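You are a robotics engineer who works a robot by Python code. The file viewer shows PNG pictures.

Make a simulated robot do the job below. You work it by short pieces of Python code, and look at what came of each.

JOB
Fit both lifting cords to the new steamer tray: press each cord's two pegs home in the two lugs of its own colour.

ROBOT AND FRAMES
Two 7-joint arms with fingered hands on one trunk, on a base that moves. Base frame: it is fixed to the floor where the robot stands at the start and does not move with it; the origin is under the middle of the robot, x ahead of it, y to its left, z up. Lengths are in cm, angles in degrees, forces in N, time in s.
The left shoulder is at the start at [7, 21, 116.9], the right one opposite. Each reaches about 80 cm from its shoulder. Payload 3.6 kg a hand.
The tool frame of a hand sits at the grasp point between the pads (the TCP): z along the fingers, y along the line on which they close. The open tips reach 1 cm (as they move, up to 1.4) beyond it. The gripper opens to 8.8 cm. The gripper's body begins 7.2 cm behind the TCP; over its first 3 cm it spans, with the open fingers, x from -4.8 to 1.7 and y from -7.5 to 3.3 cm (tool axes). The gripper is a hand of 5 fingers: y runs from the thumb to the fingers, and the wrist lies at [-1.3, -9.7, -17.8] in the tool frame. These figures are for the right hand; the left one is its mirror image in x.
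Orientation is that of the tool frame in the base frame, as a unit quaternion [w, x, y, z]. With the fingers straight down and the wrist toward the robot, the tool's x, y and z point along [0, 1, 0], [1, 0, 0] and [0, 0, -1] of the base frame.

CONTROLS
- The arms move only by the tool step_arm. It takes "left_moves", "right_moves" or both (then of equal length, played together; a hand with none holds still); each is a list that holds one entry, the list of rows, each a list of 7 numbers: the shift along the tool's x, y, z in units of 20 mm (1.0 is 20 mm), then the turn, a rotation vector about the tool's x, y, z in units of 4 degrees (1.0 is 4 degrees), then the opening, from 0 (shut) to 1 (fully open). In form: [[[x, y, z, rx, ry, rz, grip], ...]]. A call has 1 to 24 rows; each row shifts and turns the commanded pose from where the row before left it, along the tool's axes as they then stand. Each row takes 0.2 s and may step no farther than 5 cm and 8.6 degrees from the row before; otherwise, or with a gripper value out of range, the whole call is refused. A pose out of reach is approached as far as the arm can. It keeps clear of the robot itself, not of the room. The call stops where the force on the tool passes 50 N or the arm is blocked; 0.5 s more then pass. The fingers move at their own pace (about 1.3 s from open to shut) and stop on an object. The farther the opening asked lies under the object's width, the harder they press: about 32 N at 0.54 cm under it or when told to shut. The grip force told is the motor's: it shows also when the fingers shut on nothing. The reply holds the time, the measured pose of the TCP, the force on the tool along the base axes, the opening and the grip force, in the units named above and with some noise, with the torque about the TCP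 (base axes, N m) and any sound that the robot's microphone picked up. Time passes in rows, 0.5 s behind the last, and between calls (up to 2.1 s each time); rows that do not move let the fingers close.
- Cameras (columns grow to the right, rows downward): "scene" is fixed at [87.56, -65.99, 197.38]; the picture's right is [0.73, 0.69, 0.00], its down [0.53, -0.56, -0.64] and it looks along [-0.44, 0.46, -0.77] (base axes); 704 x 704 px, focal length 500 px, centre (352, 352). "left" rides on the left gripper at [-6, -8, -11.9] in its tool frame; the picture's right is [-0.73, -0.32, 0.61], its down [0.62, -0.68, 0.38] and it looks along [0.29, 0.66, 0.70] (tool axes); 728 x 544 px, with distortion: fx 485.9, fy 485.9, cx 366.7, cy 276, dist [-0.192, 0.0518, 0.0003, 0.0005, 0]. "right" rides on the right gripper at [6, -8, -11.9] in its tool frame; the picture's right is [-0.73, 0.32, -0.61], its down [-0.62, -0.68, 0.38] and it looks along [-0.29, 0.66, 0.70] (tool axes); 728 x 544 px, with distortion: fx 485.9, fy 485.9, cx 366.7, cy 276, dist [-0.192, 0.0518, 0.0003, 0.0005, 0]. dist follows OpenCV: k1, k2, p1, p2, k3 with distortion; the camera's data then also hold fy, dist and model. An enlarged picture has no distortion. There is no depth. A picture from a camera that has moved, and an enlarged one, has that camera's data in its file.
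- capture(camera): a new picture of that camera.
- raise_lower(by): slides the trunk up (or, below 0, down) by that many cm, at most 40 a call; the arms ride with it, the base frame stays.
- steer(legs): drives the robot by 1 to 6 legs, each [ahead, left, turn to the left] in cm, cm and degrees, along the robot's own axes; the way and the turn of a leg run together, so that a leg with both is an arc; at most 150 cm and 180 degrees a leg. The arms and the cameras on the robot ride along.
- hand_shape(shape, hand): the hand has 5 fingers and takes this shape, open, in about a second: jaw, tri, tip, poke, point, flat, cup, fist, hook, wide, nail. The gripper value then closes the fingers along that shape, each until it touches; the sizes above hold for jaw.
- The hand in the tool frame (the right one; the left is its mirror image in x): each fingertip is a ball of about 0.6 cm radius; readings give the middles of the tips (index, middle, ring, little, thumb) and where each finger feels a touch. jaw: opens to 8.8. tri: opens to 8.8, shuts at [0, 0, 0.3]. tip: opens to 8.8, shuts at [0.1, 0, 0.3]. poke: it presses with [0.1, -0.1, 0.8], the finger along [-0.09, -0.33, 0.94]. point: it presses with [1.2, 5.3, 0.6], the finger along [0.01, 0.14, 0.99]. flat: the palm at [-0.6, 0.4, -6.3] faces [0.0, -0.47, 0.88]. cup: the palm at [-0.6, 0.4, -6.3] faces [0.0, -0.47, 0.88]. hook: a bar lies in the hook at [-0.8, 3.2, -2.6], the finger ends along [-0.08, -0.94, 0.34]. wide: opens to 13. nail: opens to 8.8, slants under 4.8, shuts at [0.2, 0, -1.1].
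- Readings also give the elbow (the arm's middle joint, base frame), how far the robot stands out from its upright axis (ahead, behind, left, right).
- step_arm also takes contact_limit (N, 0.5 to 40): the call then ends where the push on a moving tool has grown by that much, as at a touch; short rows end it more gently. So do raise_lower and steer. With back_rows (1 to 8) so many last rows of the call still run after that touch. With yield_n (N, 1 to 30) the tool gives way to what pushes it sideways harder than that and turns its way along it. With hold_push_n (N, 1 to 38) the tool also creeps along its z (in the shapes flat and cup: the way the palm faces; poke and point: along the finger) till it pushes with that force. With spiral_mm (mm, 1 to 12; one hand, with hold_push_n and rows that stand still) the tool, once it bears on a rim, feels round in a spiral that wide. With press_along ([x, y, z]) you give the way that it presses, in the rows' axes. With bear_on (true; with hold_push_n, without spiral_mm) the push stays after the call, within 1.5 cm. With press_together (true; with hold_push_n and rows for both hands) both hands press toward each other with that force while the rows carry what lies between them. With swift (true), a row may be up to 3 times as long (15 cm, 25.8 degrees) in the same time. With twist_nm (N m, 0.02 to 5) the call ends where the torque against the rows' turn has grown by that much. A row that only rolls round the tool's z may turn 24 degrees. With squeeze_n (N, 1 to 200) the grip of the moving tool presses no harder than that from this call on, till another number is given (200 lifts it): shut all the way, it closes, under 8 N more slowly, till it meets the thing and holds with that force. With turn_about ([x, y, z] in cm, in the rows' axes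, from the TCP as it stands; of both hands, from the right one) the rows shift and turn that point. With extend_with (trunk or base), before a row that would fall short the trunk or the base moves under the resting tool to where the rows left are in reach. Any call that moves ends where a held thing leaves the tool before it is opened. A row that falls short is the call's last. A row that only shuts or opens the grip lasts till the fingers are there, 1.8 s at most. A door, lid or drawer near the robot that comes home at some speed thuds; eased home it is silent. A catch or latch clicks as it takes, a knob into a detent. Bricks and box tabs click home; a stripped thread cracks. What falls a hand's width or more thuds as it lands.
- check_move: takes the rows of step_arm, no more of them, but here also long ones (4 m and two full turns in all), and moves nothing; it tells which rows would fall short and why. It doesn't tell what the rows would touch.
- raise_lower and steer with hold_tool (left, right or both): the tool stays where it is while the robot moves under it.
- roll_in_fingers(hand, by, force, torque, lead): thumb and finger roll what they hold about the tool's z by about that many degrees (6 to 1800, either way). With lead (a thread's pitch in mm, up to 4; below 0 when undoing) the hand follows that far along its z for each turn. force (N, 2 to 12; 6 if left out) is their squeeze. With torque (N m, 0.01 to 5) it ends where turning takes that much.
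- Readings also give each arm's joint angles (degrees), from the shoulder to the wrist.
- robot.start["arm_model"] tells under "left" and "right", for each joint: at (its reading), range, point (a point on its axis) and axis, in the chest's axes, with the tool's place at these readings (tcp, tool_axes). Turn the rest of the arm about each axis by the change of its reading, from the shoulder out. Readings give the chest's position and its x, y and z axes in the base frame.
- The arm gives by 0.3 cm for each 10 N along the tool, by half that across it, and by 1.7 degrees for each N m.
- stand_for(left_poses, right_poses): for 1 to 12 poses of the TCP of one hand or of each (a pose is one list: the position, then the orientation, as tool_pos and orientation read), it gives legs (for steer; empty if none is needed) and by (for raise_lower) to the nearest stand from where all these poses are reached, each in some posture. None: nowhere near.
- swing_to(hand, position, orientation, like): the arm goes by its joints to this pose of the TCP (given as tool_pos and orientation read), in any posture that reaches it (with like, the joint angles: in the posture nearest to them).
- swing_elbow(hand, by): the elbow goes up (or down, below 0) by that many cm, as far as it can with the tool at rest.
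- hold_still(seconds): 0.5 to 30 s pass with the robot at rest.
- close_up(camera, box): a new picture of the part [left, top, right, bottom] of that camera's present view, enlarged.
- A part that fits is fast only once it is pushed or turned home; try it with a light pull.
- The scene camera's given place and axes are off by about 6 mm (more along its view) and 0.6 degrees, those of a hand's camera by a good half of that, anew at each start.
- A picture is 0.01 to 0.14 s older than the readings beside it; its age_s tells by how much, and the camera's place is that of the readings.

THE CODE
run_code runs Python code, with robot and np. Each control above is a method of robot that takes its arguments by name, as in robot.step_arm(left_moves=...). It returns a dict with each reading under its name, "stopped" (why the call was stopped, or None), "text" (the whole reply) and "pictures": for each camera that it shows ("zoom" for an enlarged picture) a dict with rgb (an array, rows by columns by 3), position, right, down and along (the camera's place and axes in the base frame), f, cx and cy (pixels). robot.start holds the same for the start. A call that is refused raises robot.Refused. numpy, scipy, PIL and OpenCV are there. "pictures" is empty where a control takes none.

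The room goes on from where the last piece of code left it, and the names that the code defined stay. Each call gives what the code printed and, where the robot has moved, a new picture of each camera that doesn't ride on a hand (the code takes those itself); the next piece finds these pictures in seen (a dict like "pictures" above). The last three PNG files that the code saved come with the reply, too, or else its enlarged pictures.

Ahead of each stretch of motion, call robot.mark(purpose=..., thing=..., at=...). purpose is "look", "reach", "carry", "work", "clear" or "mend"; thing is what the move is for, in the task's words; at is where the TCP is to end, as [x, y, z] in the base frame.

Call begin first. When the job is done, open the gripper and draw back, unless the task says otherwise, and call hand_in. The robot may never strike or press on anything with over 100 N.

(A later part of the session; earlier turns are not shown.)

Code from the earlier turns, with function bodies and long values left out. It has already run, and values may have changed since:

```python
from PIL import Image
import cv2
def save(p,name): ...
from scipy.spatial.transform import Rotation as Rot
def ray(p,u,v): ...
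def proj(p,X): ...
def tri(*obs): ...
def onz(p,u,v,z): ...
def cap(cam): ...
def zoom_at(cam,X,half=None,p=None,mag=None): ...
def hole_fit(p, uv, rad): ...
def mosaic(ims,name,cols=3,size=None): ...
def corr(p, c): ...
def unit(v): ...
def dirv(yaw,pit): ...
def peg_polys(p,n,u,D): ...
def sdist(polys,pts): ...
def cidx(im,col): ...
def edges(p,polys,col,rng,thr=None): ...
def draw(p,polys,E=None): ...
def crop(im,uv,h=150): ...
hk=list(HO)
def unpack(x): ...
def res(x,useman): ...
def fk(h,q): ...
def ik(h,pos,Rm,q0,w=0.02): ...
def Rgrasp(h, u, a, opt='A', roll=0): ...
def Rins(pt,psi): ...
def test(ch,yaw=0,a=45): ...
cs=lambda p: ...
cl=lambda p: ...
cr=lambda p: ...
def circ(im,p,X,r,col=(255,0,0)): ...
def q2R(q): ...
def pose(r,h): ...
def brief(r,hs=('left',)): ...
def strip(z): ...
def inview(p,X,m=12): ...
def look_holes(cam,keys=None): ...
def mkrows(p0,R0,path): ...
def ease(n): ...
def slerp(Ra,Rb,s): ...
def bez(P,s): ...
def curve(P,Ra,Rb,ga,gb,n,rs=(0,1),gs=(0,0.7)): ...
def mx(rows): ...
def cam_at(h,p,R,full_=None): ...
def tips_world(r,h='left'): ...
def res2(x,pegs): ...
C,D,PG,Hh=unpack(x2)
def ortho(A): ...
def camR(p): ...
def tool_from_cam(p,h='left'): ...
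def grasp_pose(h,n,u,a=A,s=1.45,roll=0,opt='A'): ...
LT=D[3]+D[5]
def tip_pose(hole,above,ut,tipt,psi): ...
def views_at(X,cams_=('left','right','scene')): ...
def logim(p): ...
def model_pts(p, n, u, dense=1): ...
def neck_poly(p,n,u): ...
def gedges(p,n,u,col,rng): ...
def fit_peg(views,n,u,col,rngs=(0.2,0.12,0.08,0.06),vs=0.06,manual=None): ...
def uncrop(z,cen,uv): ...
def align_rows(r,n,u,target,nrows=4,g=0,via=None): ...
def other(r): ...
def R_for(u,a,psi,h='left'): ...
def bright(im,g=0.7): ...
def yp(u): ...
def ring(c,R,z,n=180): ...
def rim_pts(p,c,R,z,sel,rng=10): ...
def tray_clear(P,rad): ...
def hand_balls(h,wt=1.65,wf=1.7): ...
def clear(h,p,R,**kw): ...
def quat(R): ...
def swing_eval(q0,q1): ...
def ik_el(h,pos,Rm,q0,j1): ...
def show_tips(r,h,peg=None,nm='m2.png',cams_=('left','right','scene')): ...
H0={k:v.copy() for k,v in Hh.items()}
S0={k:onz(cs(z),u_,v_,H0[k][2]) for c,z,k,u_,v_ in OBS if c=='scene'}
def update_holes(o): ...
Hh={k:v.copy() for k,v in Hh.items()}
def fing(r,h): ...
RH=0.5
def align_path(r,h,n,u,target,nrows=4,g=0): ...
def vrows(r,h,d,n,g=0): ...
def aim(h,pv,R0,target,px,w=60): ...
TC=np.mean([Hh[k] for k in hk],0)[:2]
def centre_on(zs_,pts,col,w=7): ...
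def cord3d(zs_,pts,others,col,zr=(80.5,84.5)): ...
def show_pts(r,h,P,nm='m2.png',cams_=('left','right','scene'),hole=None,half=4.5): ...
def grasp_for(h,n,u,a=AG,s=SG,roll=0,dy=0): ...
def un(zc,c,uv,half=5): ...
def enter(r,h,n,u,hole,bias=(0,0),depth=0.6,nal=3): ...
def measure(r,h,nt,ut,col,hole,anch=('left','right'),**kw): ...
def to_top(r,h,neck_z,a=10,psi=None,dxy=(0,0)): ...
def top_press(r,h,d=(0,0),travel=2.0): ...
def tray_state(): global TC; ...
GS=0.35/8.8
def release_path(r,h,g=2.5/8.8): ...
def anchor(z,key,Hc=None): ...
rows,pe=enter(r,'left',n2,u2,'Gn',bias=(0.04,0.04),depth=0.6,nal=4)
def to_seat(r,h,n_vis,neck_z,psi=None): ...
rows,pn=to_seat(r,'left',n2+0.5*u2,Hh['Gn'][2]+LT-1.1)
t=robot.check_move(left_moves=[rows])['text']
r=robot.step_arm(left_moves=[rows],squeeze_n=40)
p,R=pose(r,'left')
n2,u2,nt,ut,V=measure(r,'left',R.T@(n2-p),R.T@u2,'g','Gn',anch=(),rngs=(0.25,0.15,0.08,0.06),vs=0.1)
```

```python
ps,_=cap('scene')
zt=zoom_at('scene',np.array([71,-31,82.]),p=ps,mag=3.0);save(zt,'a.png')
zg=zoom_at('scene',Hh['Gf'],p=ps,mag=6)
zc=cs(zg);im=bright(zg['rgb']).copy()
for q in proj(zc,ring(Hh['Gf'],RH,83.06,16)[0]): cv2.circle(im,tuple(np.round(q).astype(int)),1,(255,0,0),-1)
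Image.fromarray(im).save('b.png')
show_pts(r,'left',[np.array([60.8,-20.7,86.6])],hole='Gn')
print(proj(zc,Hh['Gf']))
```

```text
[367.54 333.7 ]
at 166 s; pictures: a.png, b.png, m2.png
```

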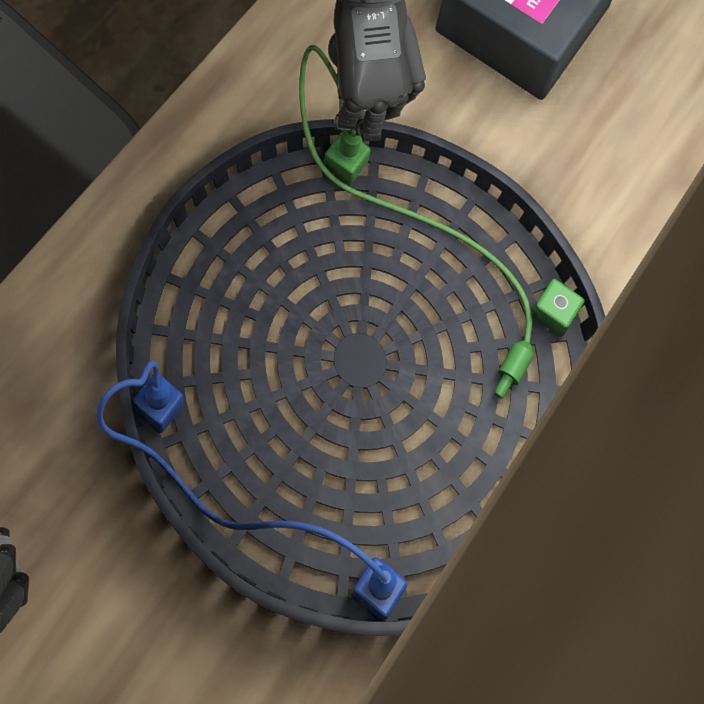

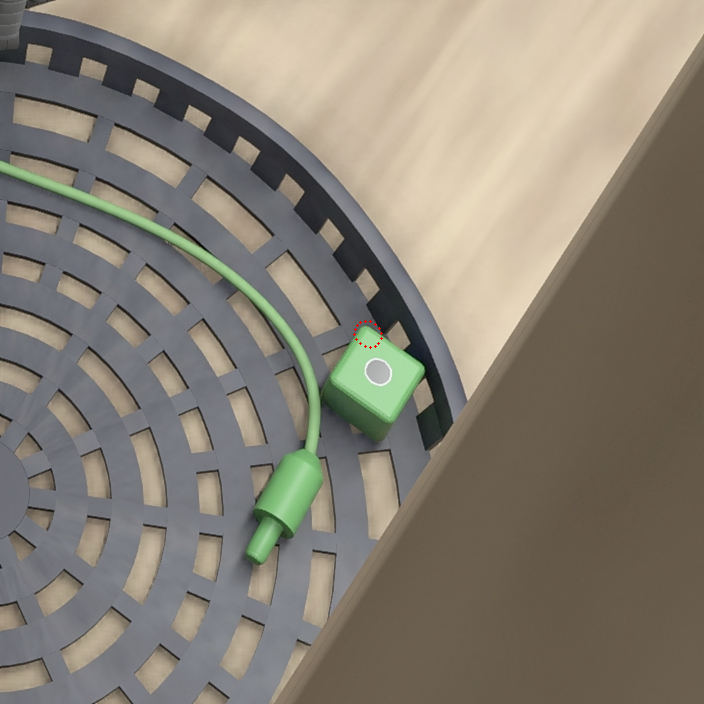

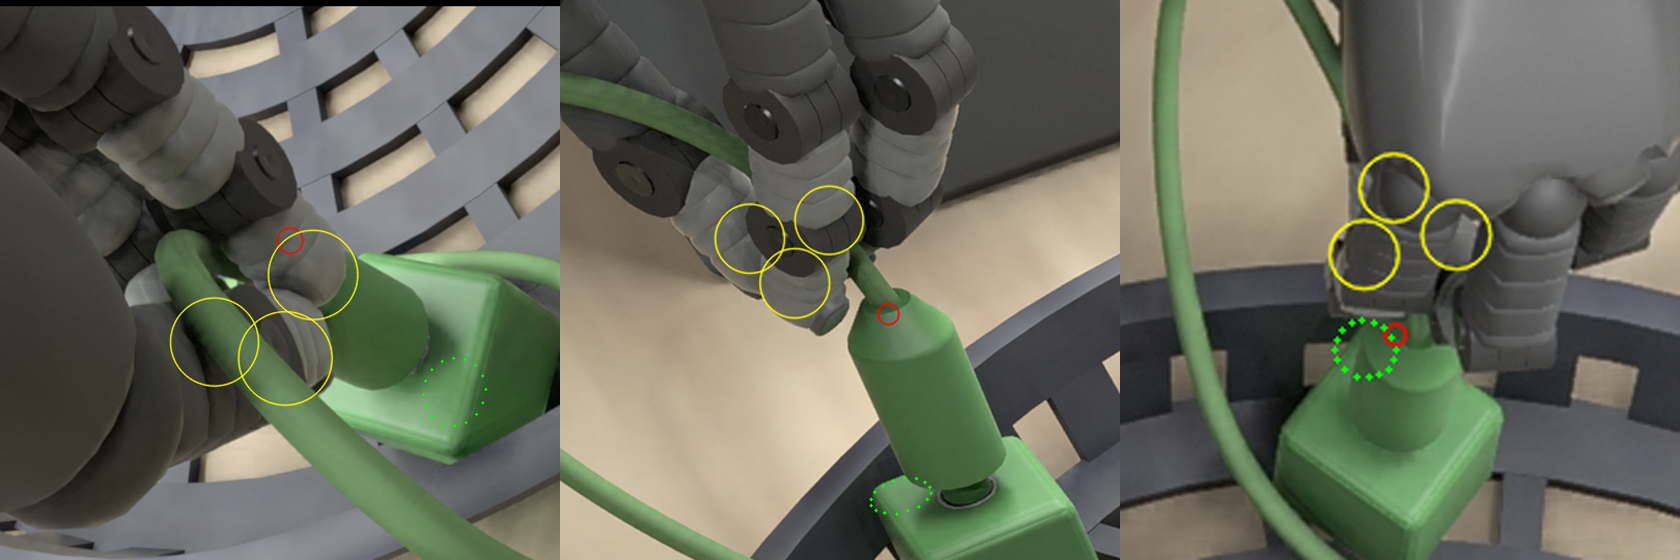

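```python
_,r2=cap('left')
print(r2['text'])
print('---- old');print(r['text'])
```

```text
taken
---- old
clock: 166.3
left_tool_pos: [59.7, -19.36, 87.69]
left_orientation: [0.004, 0.901, 0.433, -0.016]
left_ft_force: [-0.6, 0.6, -0.4]
left_ft_torque: [0.0, 0.0, 0.02]
left_gripper_width: 0.07
left_finger_force: 0.9
left_shape: tri
left_fingertips: [[-0.69, 0.59, 0.42], [0.8, 0.54, 0.17], [2.06, -0.44, -5.2], [3.02, -0.55, -5.56], [-0.06, -0.33, 0.07]]
left_joint angles: [93.7, 56.3, -116.7, 119.8, 55.4, -36.7, 42.4]
left_elbow: [38.96, 11.21, 116.88]
right_tool_pos: [63.17, -61.8, 98.34]
right_orientation: [-0.326, 0.415, 0.844, 0.097]
right_ft_force: [-0.4, 0.8, 0.5]
right_ft_torque: [-0.01, 0.01, 0.01]
right_gripper_width: 2.86
right_finger_force: 0.1
right_shape: tri
right_fingertips: [[0.75, 2.04, 0.28], [-0.68, 1.98, 0.44], [-2.01, -0.57, -4.72], [-3.07, -0.7, -5.18], [0.03, -2.14, 0.25]]
right_joint angles: [69.6, 63.5, -68.7, 80.3, 125.7, -75.1, -14.9]
right_elbow: [35.33, -81.06, 112.38]
left joints allow a turn about the tool's z of: [10.0, -150.0]
trunk travel left (down, up): [-70.3, 23.7]
robot x, y, heading: [12.61, -34.44, 0.2]
stands out: [57.5, 26.7, 52.3, 54.0]
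chest position: [13.28, -34.07, 116.73]
chest axes: [[1.0, 0.0017, -0.0028], [-0.0017, 1.0, 0.0004], [0.0028, -0.0004, 1.0]]
at 166 s; pictures: none, as the robot has not moved
```

```python
for h in ('left','right'):
    pc,rr=cap(h);p,R=pose(r,h);c=cam_at(h,p,R)
    print(h,pc['position'],c['position'],np.array(pc['position'])-c['position'],pc['along'],c['along'],pc['right'],c['right'])
    save(pc,h+'.png')
print(rr.keys(), {k:v for k,v in pc.items() if k!='rgb'})
print(C)
```

```text
left [ 50.08 -18.84  99.86] [ 50.01 -18.79  99.83] [ 0.07 -0.05  0.03] [ 0.68 -0.2  -0.71] [ 0.68 -0.2  -0.71] [-0.72 -0.38 -0.58] [-0.72 -0.38 -0.58]
right [ 59.91 -68.27 111.95] [ 59.99 -68.24 112.13] [-0.08 -0.03 -0.18] [ 0.3   0.54 -0.79] [ 0.3   0.54 -0.79] [ 0.85 -0.52 -0.03] [ 0.85 -0.52 -0.03]
dict_keys(['stopped', 'text', 'taken', 'pictures']) {'position': array([ 59.91, -68.27, 111.95]), 'right': array([ 0.85, -0.52, -0.03]), 'down': array([-0.42, -0.66, -0.62]), 'along': array([ 0.3 ,  0.54, -0.79]), 'f': 485.9, 'cx': 366.7, 'cy': 276.0, 'fy': 485.9, 'dist': array([-0.19,  0.05,  0.  ,  0.  ,  0.  ]), 'model': 'radial', 'age_s': 0.02}
{'scene': array([-0.11, -0.13,  0.22, -0.48, -0.32, -0.22]), 'right': array([-0.12,  0.3 ,  0.04, -0.04,  0.03, -0.36]), 'left': array([-0.1 ,  0.11,  0.7 ,  0.12, -0.16,  0.27])}
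at 166 s; pictures: left.png, right.png
```

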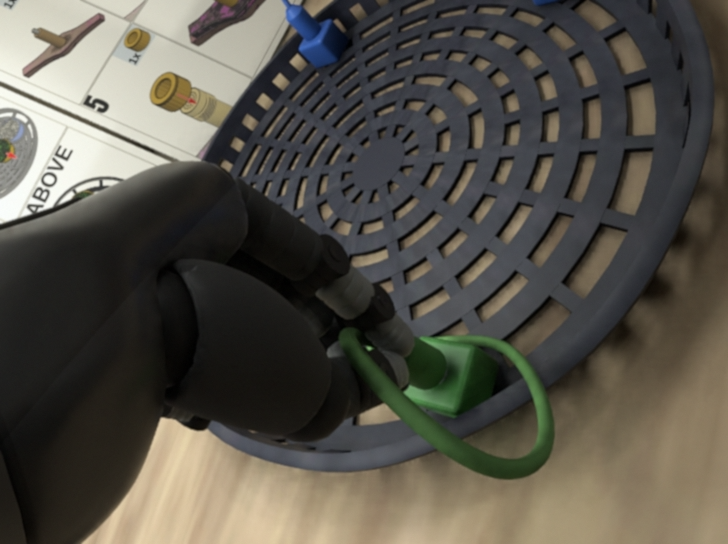

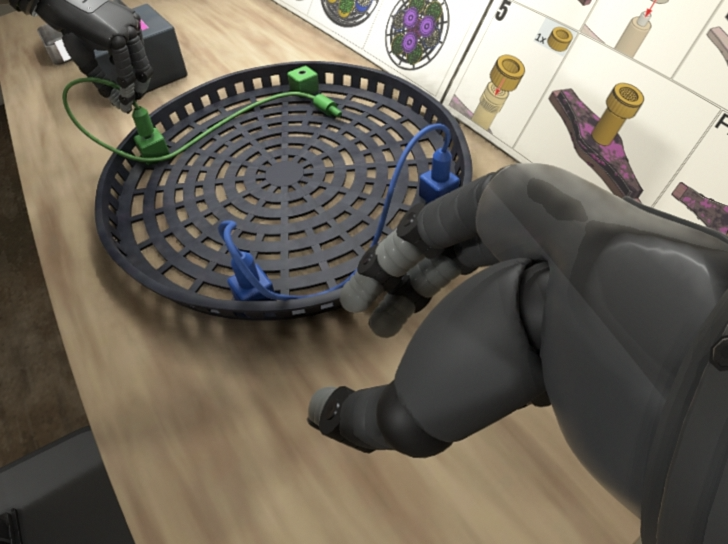

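```python
X=np.array([60.2,-20,87.5])
z1=zoom_at('right',X,mag=6);z2=zoom_at('scene',X,mag=6)
T=tips_world(r,'left')
ims=[]
for z,c in ((z1,cr),(z2,cs)):
    im=bright(z['rgb'],0.6).copy();zc=c(z)
    for t in T: cv2.circle(im,tuple(np.round(proj(zc,t)).astype(int)),3,(255,255,0),-1)
    ims.append(cv2.resize(crop(im,proj(zc,X),200),(800,800),interpolation=cv2.INTER_CUBIC))
mosaic(ims,'a.png',2)
s0=robot.start['pictures']['scene']['rgb'];s1=cap('scene')[0]['rgb']
mosaic([s0,s1],'b.png',2)
g0=cv2.cvtColor(np.asarray(s0).astype(np.uint8),cv2.COLOR_RGB2GRAY).astype(np.float32);g1=cv2.cvtColor(np.asarray(s1).astype(np.uint8),cv2.COLOR_RGB2GRAY).astype(np.float32)
for (a,b) in ((400,100),(500,300),(100,550),(500,550),(400,200)):
    print((a,b),cv2.phaseCorrelate(g0[b:b+100,a:a+100],g1[b:b+100,a:a+100]))
```

```text
(400, 100) ((0.21414583034918167, -0.13360527367499486), 0.28669750480651857)
(500, 300) ((-0.05496586152496974, 0.01081178060479715), 0.9574638458251953)
(100, 550) ((-0.15603966888804877, -0.0031909634533846543), 0.6680302394866944)
(500, 550) ((-0.03767468971312127, 0.0592816066620756), 0.9742090663909913)
(400, 200) ((-0.4297574731125451, -0.5349772619776232), 0.04089399929046631)
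at 166 s; pictures: a.png, b.png
```

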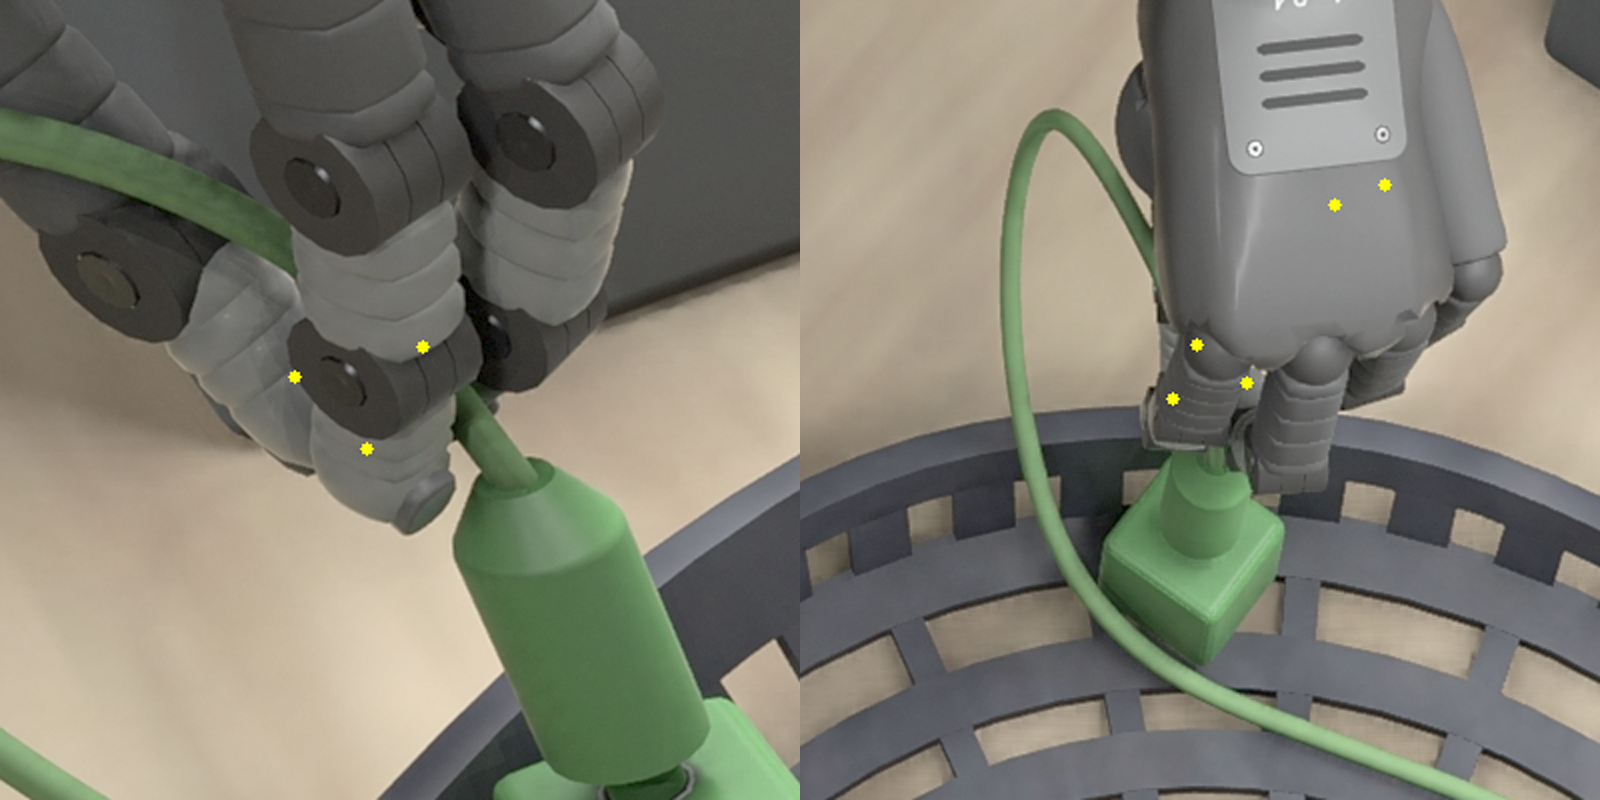

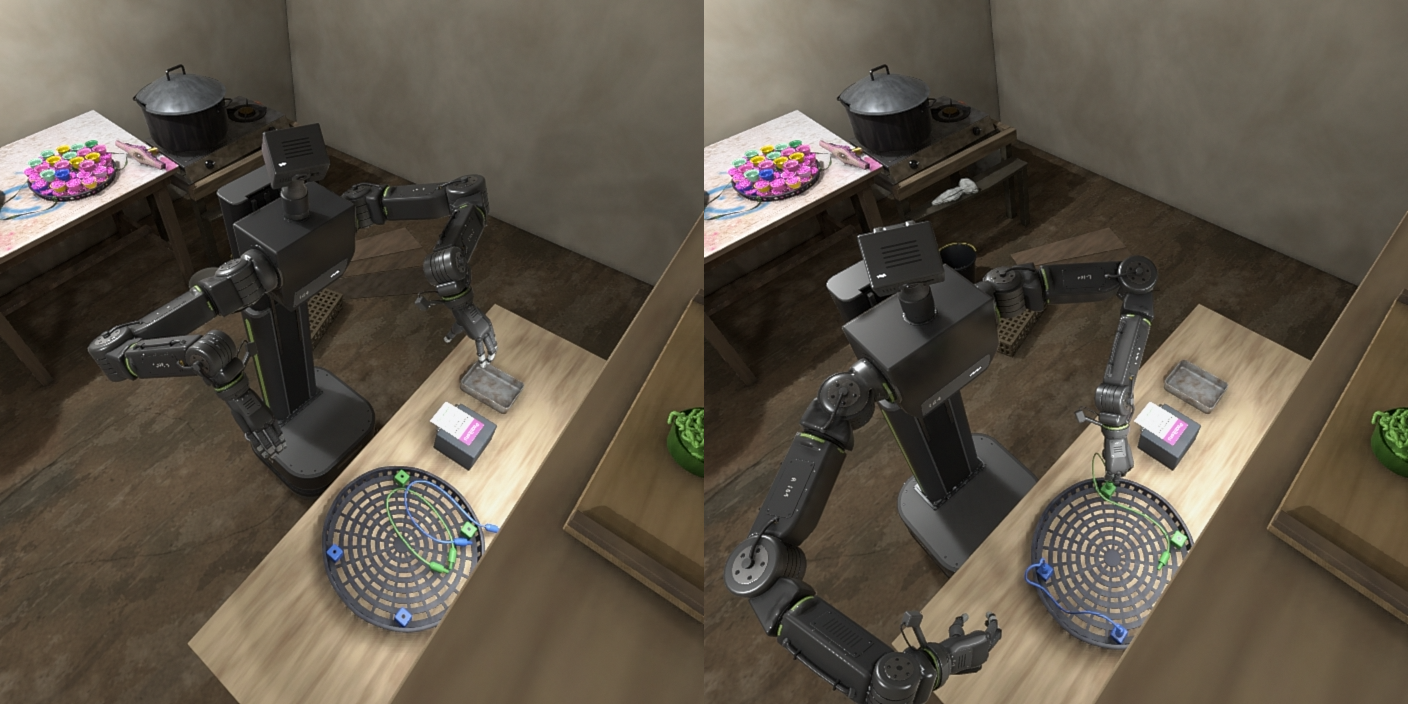

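```python
Hold={k:v.copy() for k,v in Hh.items()}
Xg=onz(cs(zg),378,372,83.06);dlt=Xg-Hh['Gf'];print('Gf shift',dlt)
for k in hk: Hh[k]=Hh[k]+dlt
o,ims=look_holes('scene',['Gf'])
Gf_new=H0['Gf']+onz(cs(o[0][1]),o[0][3],o[0][4],83.06)-S0['Gf'];print('Gf',Gf_new,'raw',onz(cs(o[0][1]),o[0][3],o[0][4],83.06))
o2,ims2=look_holes('right',['Gf'])
if o2: print('Gf right',onz(cr(o2[0][1]),o2[0][3],o2[0][4],83.06))
dn=np.array([0,0,-1.]);allims=[]
for k,col,top in (('Gn','g',3.5),('Bn','b',3.0),('Bf','b',3.0)):
    n0=Hh[k]+[0,0,top];V=views_at(n0+1.5*dn)
    if k!='Gn': V=V[-2:]
    n_,u_,im=fit_peg(V,n0,dn,col,rngs=(0.4,0.25,0.12,0.08))
    print(k,'neck',n_,'dir',u_,'shoulder',n_+3*u_,'vs',Hh[k]);allims+=im
    if k=='Gn': nG,uG=n_,u_
mosaic(allims,'m.png',4)
```

```text
Gf shift [ 1.12 -0.92 -0.  ]
Gf scene off cm [-0.   -0.02] dia 1.03
Gf [ 80.27 -18.53  83.06] raw [ 80.24 -18.56  83.06]
Gf right off cm [-0.23 -0.09] dia 0.95
Gf right [ 80.14 -18.3   83.06]
view shifts [ 0.   -0.03 -0.06  0.03  0.07  0.02]
Gn neck [ 60.95 -21.02  86.57] dir [-0.04  0.18 -0.98] shoulder [ 60.83 -20.49  83.62] vs [ 60.87 -20.7   83.04]
view shifts [-0.04 -0.    0.01  0.03]
Bn neck [ 63.39 -44.91  85.77] dir [ 0.07 -0.01 -1.  ] shoulder [ 63.59 -44.94  82.77] vs [ 63.43 -44.78  83.04]
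view shifts [-0.06 -0.03 -0.01  0.06]
Bf neck [ 82.97 -42.56  85.91] dir [-0.18 -0.03 -0.98] shoulder [ 82.43 -42.66  82.97] vs [ 82.8  -42.7   83.05]
at 166 s; pictures: m.png
```

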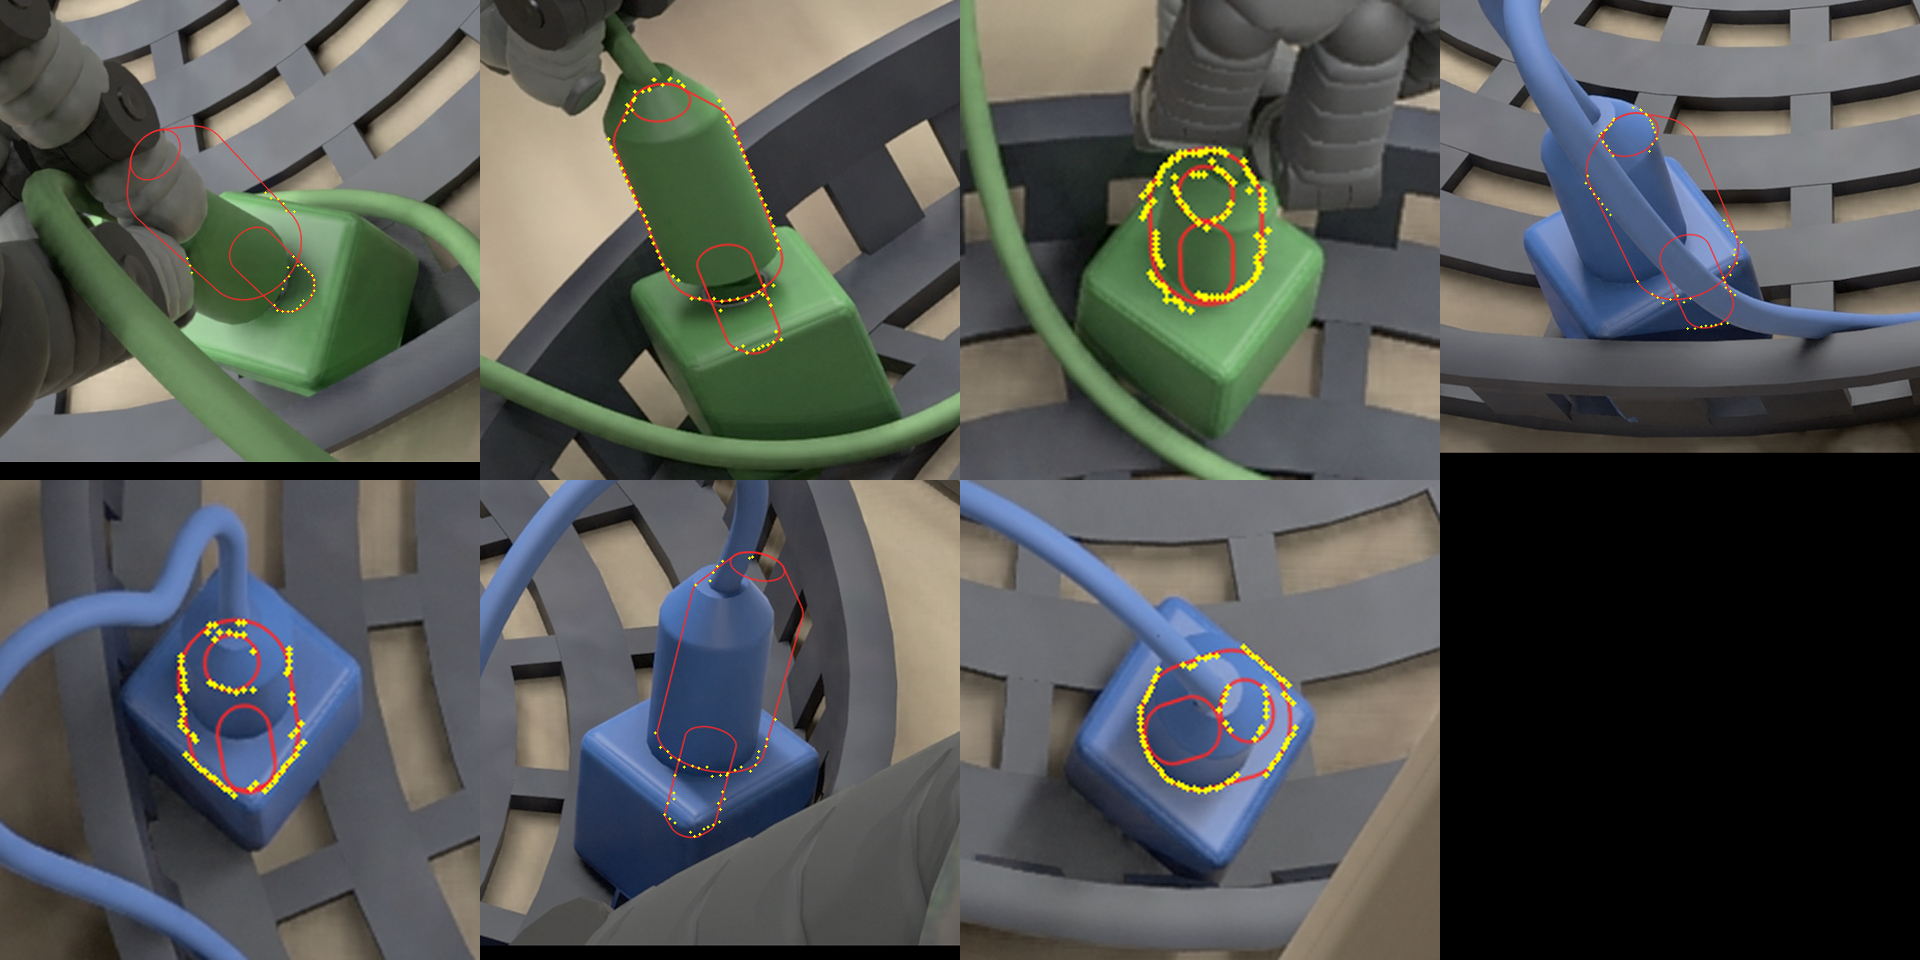

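```python
def rectify(zc,c,z,half=2.5,ppc=100,rot=0):
    n=int(2*half*ppc);a=(np.arange(n)-n/2+0.5)/ppc
    U,V_=np.meshgrid(a,a)   # picture right = -Y, picture down = -X
    P=np.stack([c[0]-V_,c[1]-U,np.full_like(U,z)],-1).reshape(-1,3)
    q=proj(zc,P).reshape(n,n,2).astype(np.float32)
    im=cv2.remap(bright(zc['rgb']),q[...,0],q[...,1],cv2.INTER_CUBIC)
    for t in np.arange(-2,2.1,0.5):
        k=int(n/2+t*ppc)
        cv2.line(im,(k,0),(k,10),(255,255,0),1);cv2.line(im,(0,k),(10,k),(255,255,0),1)
    cv2.drawMarker(im,(n//2,n//2),(255,0,0),cv2.MARKER_CROSS,20,1)
    return im
def sq(im,ang,side=2.55,off=(0,0),ppc=100):
    n=im.shape[0];c,s=np.cos(np.radians(ang)),np.sin(np.radians(ang))
    P=np.array([[1,1],[1,-1],[-1,-1],[-1,1]])*side/2@np.array([[c,s],[-s,c]])+off
    q=np.c_[n/2-P[:,1]*ppc,n/2-P[:,0]*ppc]
    cv2.polylines(im,[np.round(q).astype(np.int32)],True,(255,0,0),1);return im
Hh['Gf']=Gf_new.copy()
ims=[]
for k in ('Gf','Gn','Bn','Bf'):
    zc=cs(zoom_at('scene',Hh[k],mag=6));ims.append(sq(rectify(zc,Hh[k],83.05),6))
for cam,c_ in (('right',cr),('left',cl)):
    zc=c_(zoom_at(cam,Hh['Gn'],mag=6 if cam=='right' else 2.5));ims.append(sq(rectify(zc,Hh['Gn'],83.05),6))
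mosaic(ims,'a.png',3);print(Hh)
```

```text
{'Gf': array([ 80.27, -18.53,  83.06]), 'Gn': array([ 60.87, -20.7 ,  83.04]), 'Bn': array([ 63.43, -44.78,  83.04]), 'Bf': array([ 82.8 , -42.7 ,  83.05])}
at 166 s; pictures: a.png
```

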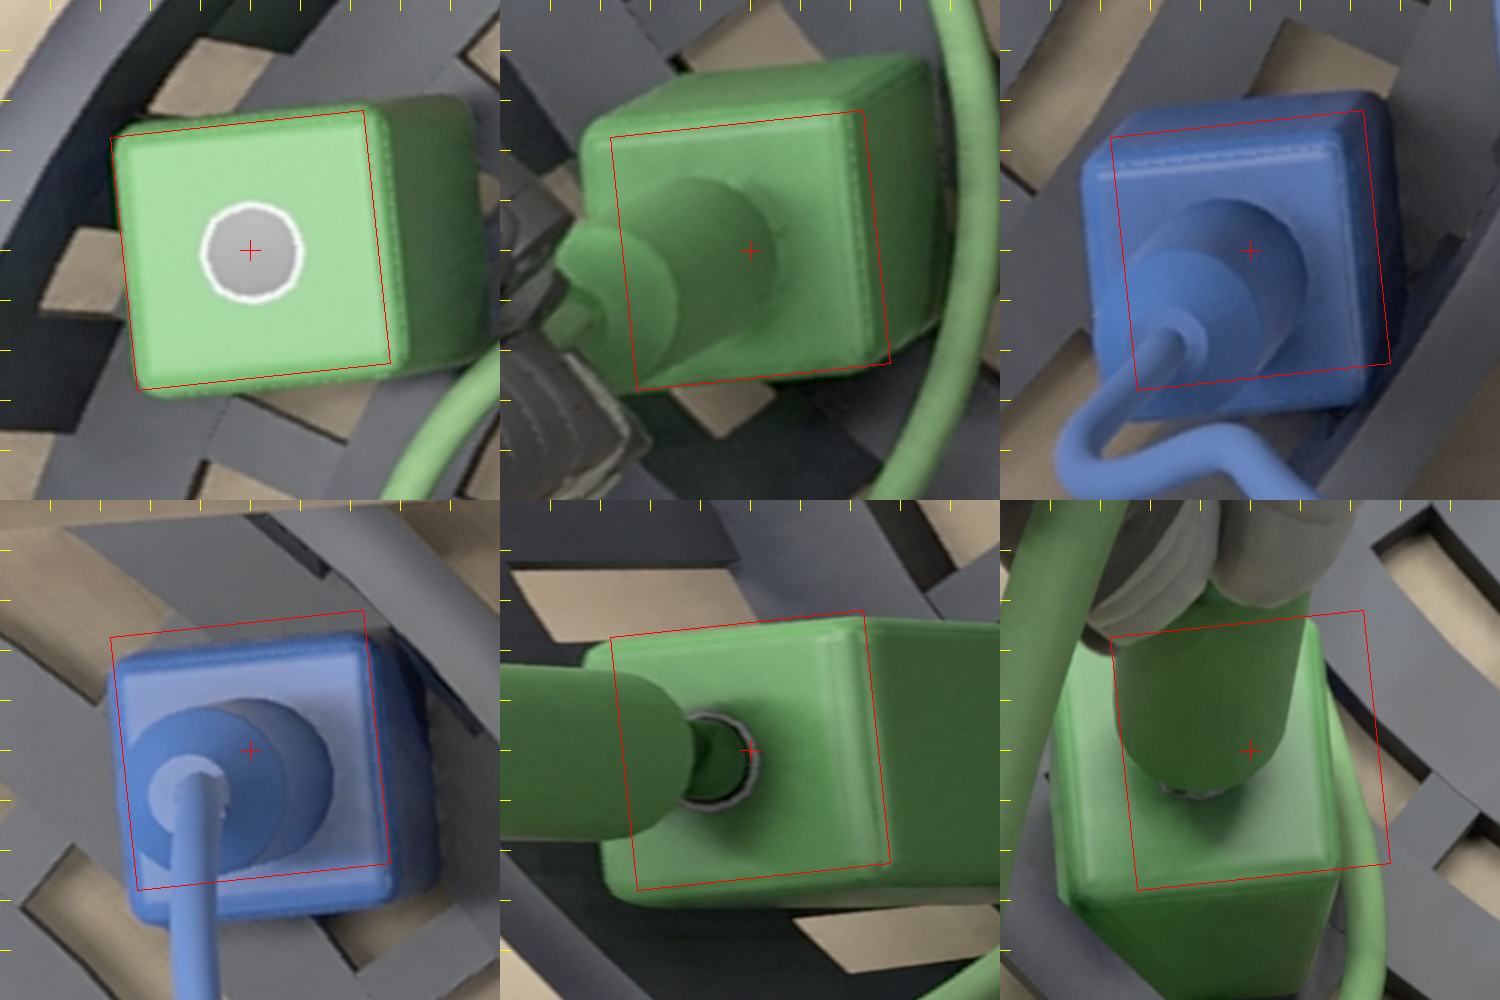

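```python
Hh['Gn']=np.array([60.91,-20.43,83.04]);Hh['Bn']=np.array([63.16,-44.51,83.04]);Hh['Bf']=np.array([82.55,-42.68,83.06]);tray_state()
p,R=pose(r,'left')
neck=np.array([60.8,-20.22,86.62])
pn=neck-R@np.array([0,0.1,1.08]);print(pn,R.T@(pn-p))
g=1.9/8.8
path=[(p,R,g)]+[(p+(pn-p)*s+[0,0,0.15*np.sin(np.pi*s)],R,g) for s in (0.15,0.45,0.8,1.0)]
rows=mkrows(p,R,path);rows[0]=[0,0,0,0,0,0,g];rows+=[[0,0,0,0,0,0,1.0/8.8]]
print(mx(rows),robot.check_move(left_moves=[rows])['text'])
robot.mark(purpose='mend',thing='green cord, first peg',at=[float(a) for a in pn])
r=robot.step_arm(left_moves=[rows],contact_limit=2.5)
brief(r);fing(r,'left');other(r)
show_pts(r,'left',[neck],hole='Gn')
o,ims=look_holes('scene',['Gf'])
```

```text
tray shift [ 3.03 -1.3 ] 3.3
[ 60.75 -20.13  87.7 ] [ 0.05  1.3  -0.02]
(np.float64(0.46), np.float64(0.0)) every row is in reach
left fingertips at the last pose, as now bent (base frame): [[60.8, -21.2, 87.2], [61.7, -19.9, 87.4], [61.8, -18.2, 92.7], [62.3, -17.4, 93.1], [60.5, -20.2, 87.5]]
t 169.7 stopped None
left [60.85, -20.27, 87.54] [0.004, 0.901, 0.433, -0.016] F [-0.3, 0.8, 0.7] T [0.01, -0.01, 0.02] w 0.62 ff 2.7 q [93.4, 54.0, -116.1, 117.5, 56.5, -36.5, 42.3] elbow [39.97, 10.45, 116.69]
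tips [[-0.72, 0.67, 0.21], [0.8, 0.54, 0.17], [-0.01, -0.3, -0.06]] touch None
['clock: 169.7']
Gf not found
at 170 s; pictures: scene, m2.png
```

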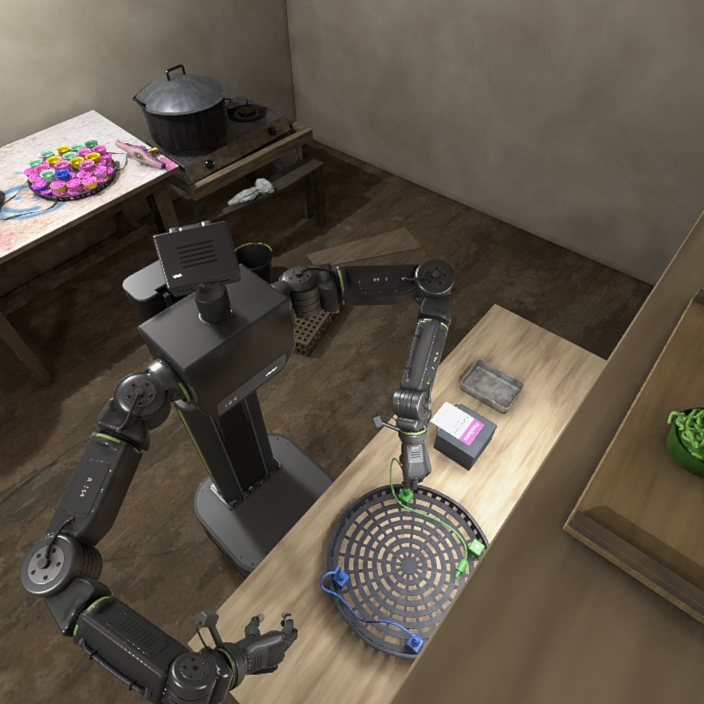

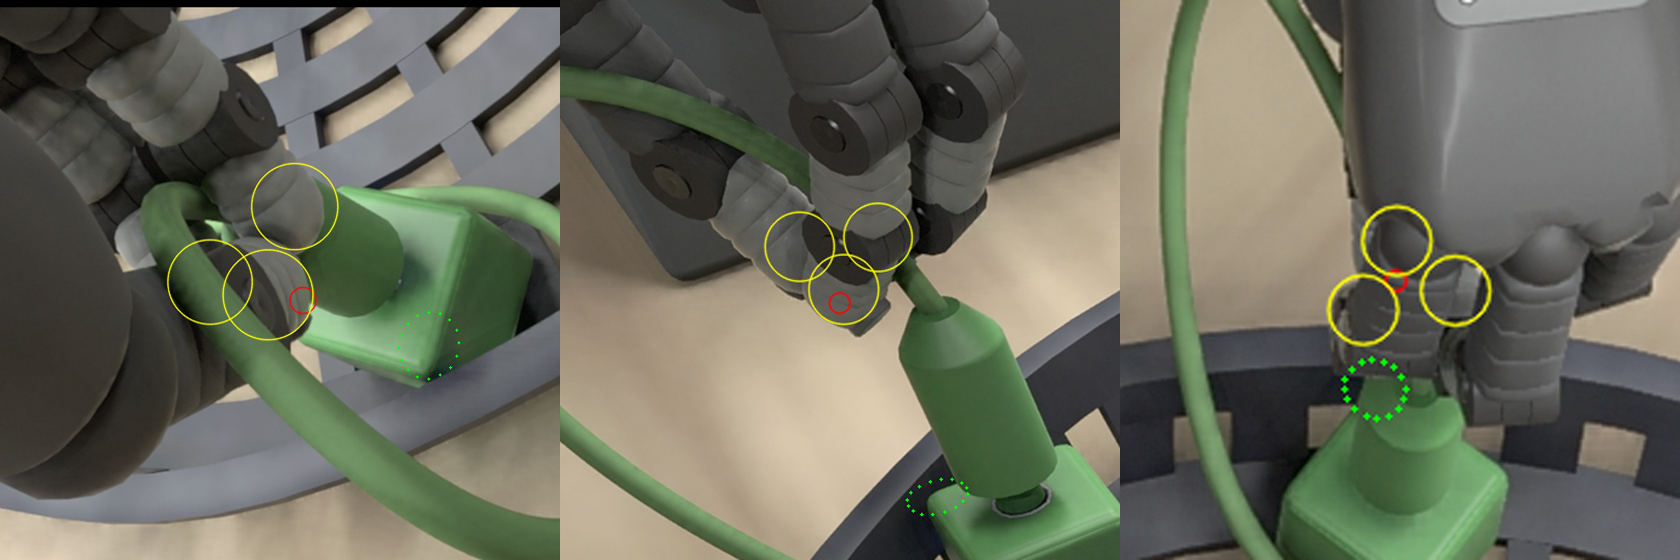

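```python
for k in hk: Hh[k]=Hh[k]+[1.15,-0.9,0]
ims=[]
for k in ('Gf','Gn','Bn','Bf'):
    zc=cs(zoom_at('scene',Hh[k],mag=6));ims.append(sq(rectify(zc,Hh[k],83.05),6))
for cam,c_ in (('right',cr),('left',cl)):
    zc=c_(zoom_at(cam,Hh['Gn'],mag=6 if cam=='right' else 2.5));ims.append(sq(rectify(zc,Hh['Gn'],83.05),6))
mosaic(ims,'a.png',3);print(Hh)
p,R=pose(r,'left');X=p+R@[0,0.6,-0.8]
z1=zoom_at('right',X,mag=6);z2=zoom_at('left',X,mag=3)
mosaic([cv2.resize(crop(bright(z1['rgb'],0.55),proj(cr(z1),X),230),(900,900),interpolation=cv2.INTER_CUBIC),cv2.resize(crop(bright(z2['rgb'],0.55),proj(cl(z2),X),260),(900,900),interpolation=cv2.INTER_CUBIC)],'b.png',2)
save(zoom_at('scene',np.array([72,-31,82.]),mag=3.0),'c.png')
```

```text
{'Gf': array([ 81.42, -19.43,  83.06]), 'Gn': array([ 62.06, -21.33,  83.04]), 'Bn': array([ 64.31, -45.41,  83.04]), 'Bf': array([ 83.7 , -43.58,  83.06])}
at 170 s; pictures: a.png, b.png, c.png
```

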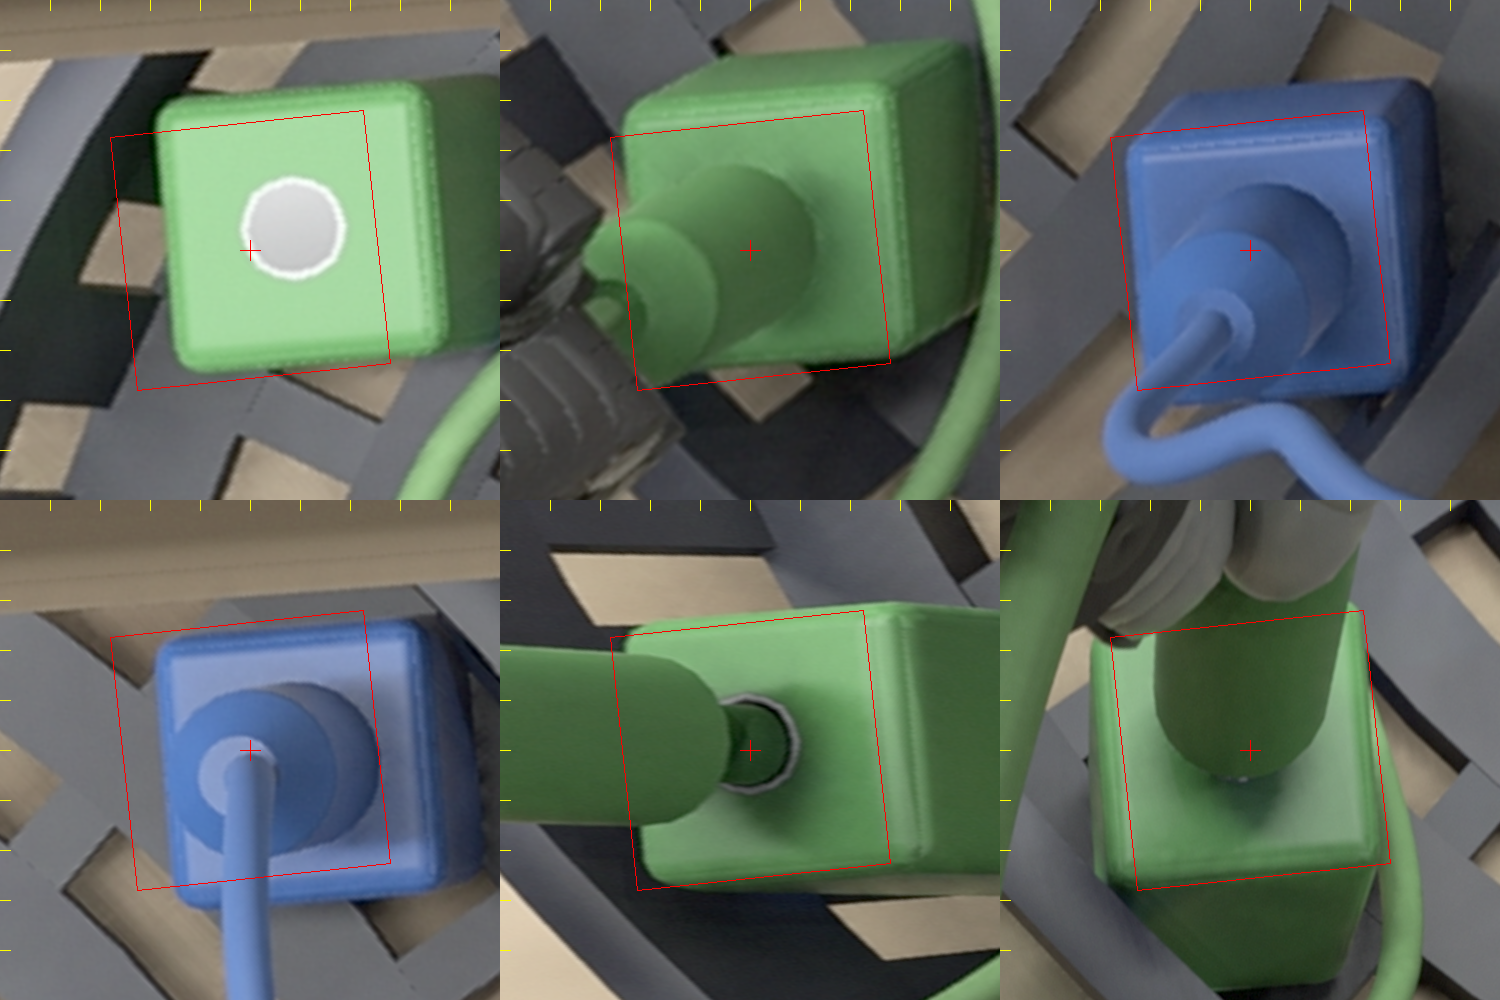

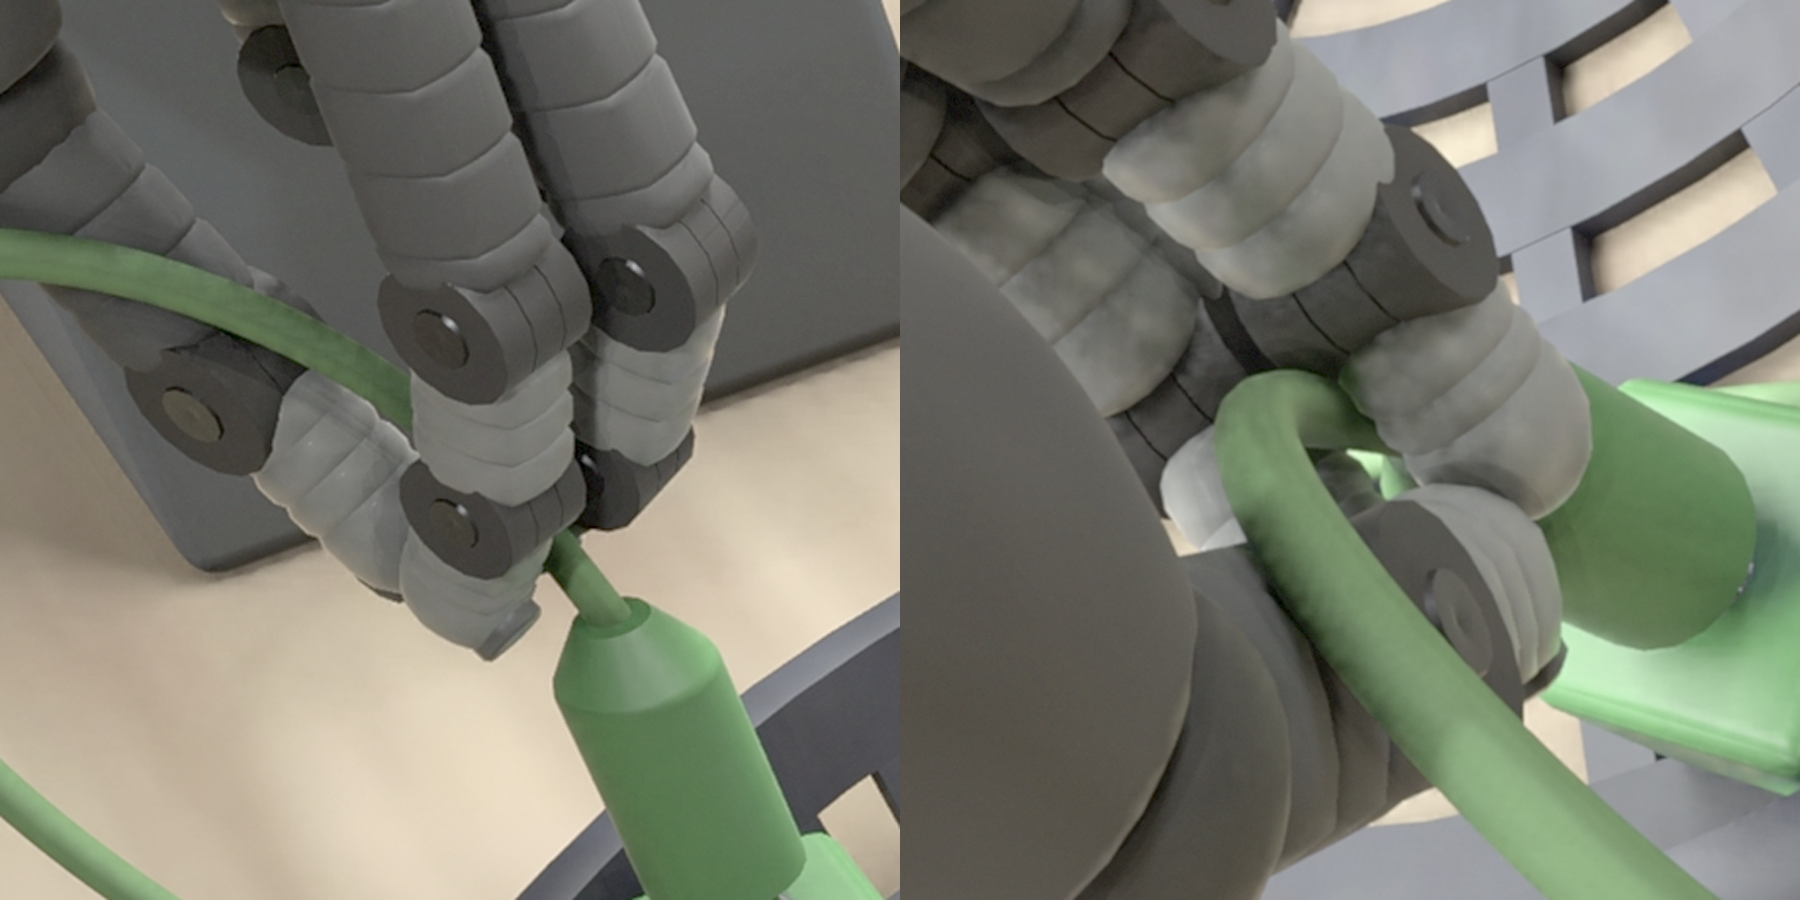

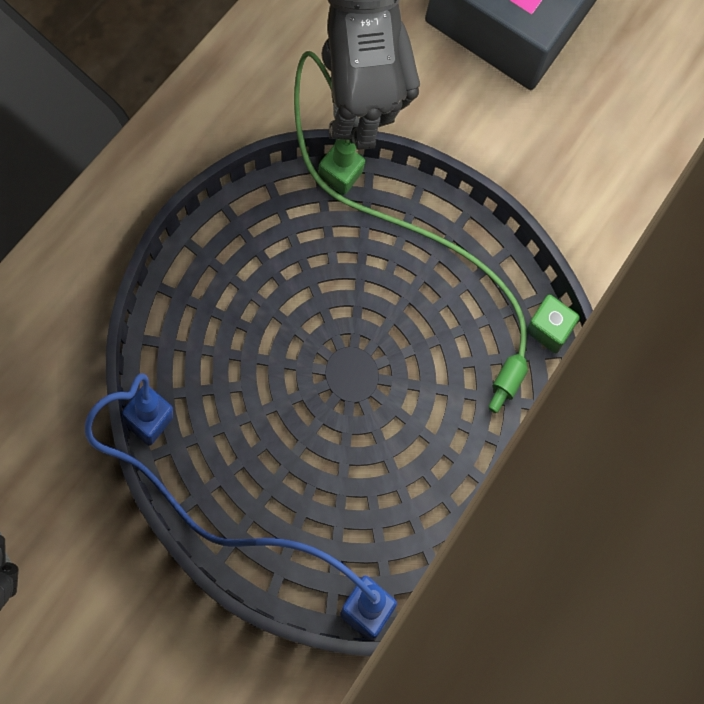

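```python
Hh.update(Gf=np.array([81.64,-19.87,83.06]),Gn=np.array([62.23,-21.46,83.04]),Bn=np.array([64.19,-45.57,83.04]),Bf=np.array([83.6,-44.05,83.06]));tray_state()
pr,Rr=pose(r,'right');print(pr,Rr)
tgt=Hh['Gn']+[0,0,3.5]
for psi in (50,60,70,80):
  for tilt,ty in ((0,0),(15,135),(25,135),(20,100)):
    R0=Rins(np.array([0,0,1.]),psi)
    Rt=Rot.from_rotvec(np.radians(tilt)*unit(np.cross([0,0,-1],dirv(ty,0)))).as_matrix()@R0
    pt_=np.r_[TC,81.4]
    c=cam_at('right',pt_,Rt)
    rows=mkrows(pr,Rr,curve([pr,pr+[4,18,2],pt_+[0,0,14],pt_],Rr,Rt,0.3,0.1,14))
    t=robot.check_move(right_moves=[rows])['text'].split('\n')[0]
    print(psi,tilt,ty,'px',proj(c,tgt).round(),proj(c,Hh['Gn']).round(),'cam',c['position'].round(1),'rot',round(np.degrees(Rot.from_matrix(Rr.T@Rt).magnitude())),t[:70])
```

```text
tray shift [ 4.23 -2.5 ] 4.91
[ 63.17 -61.81  98.34] [[-0.44  0.76 -0.47]
 [ 0.64  0.64  0.44]
 [ 0.63 -0.11 -0.77]]
50 0 0 px [ -10. -202.] [ -3. -44.] cam [ 63.2 -35.   93.3] rot 42 every row is in reach
50 15 135 px [-27. -44.] [-7. 65.] cam [ 65.5 -37.3  94.3] rot 28 every row is in reach
50 25 135 px [-24.  36.] [  2. 126.] cam [ 67.1 -38.9  94.4] rot 19 every row is in reach
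50 20 100 px [ -8. -30.] [-9. 77.] cam [ 63.9 -39.   92.4] rot 31 every row is in reach
60 0 0 px [ 110. -168.] [ 83. -52.] cam [ 63.7 -36.7  93.3] rot 45 every row is in reach
60 15 135 px [ 65. -51.] [62. 44.] cam [ 66.  -38.9  93.9] rot 33 every row is in reach
60 25 135 px [52. 18.] [ 60. 103.] cam [ 67.5 -40.5  93.8] rot 27 every row is in reach
60 20 100 px [ 77. -38.] [58. 55.] cam [ 64.4 -40.5  91.8] rot 37 every row is in reach
70 0 0 px [ 197. -143.] [158. -49.] cam [ 64.5 -38.2  93.3] rot 51 every row is in reach
70 15 135 px [142. -48.] [126.  37.] cam [ 66.8 -40.4  93.4] rot 41 every row is in reach
70 25 135 px [121.  12.] [116.  92.] cam [ 68.2 -41.9  93.1] rot 36 every row is in reach
70 20 100 px [151. -35.] [121.  46.] cam [ 65.2 -42.   91.2] rot 45 every row is in reach
80 0 0 px [ 268. -117.] [223. -37.] cam [ 65.6 -39.6  93.3] rot 57 every row is in reach
80 15 135 px [210. -37.] [185.  39.] cam [ 67.8 -41.8  93. ] rot 49 every row is in reach
80 25 135 px [184.  17.] [169.  90.] cam [ 69.2 -43.2  92.3] rot 45 right hand would fall short: row 12, 13, 14 (row 12: the arm is stretc
80 20 100 px [216. -24.] [179.  47.] cam [ 66.3 -43.3  90.7] rot 53 every row is in reach
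at 170 s; pictures: scene
```

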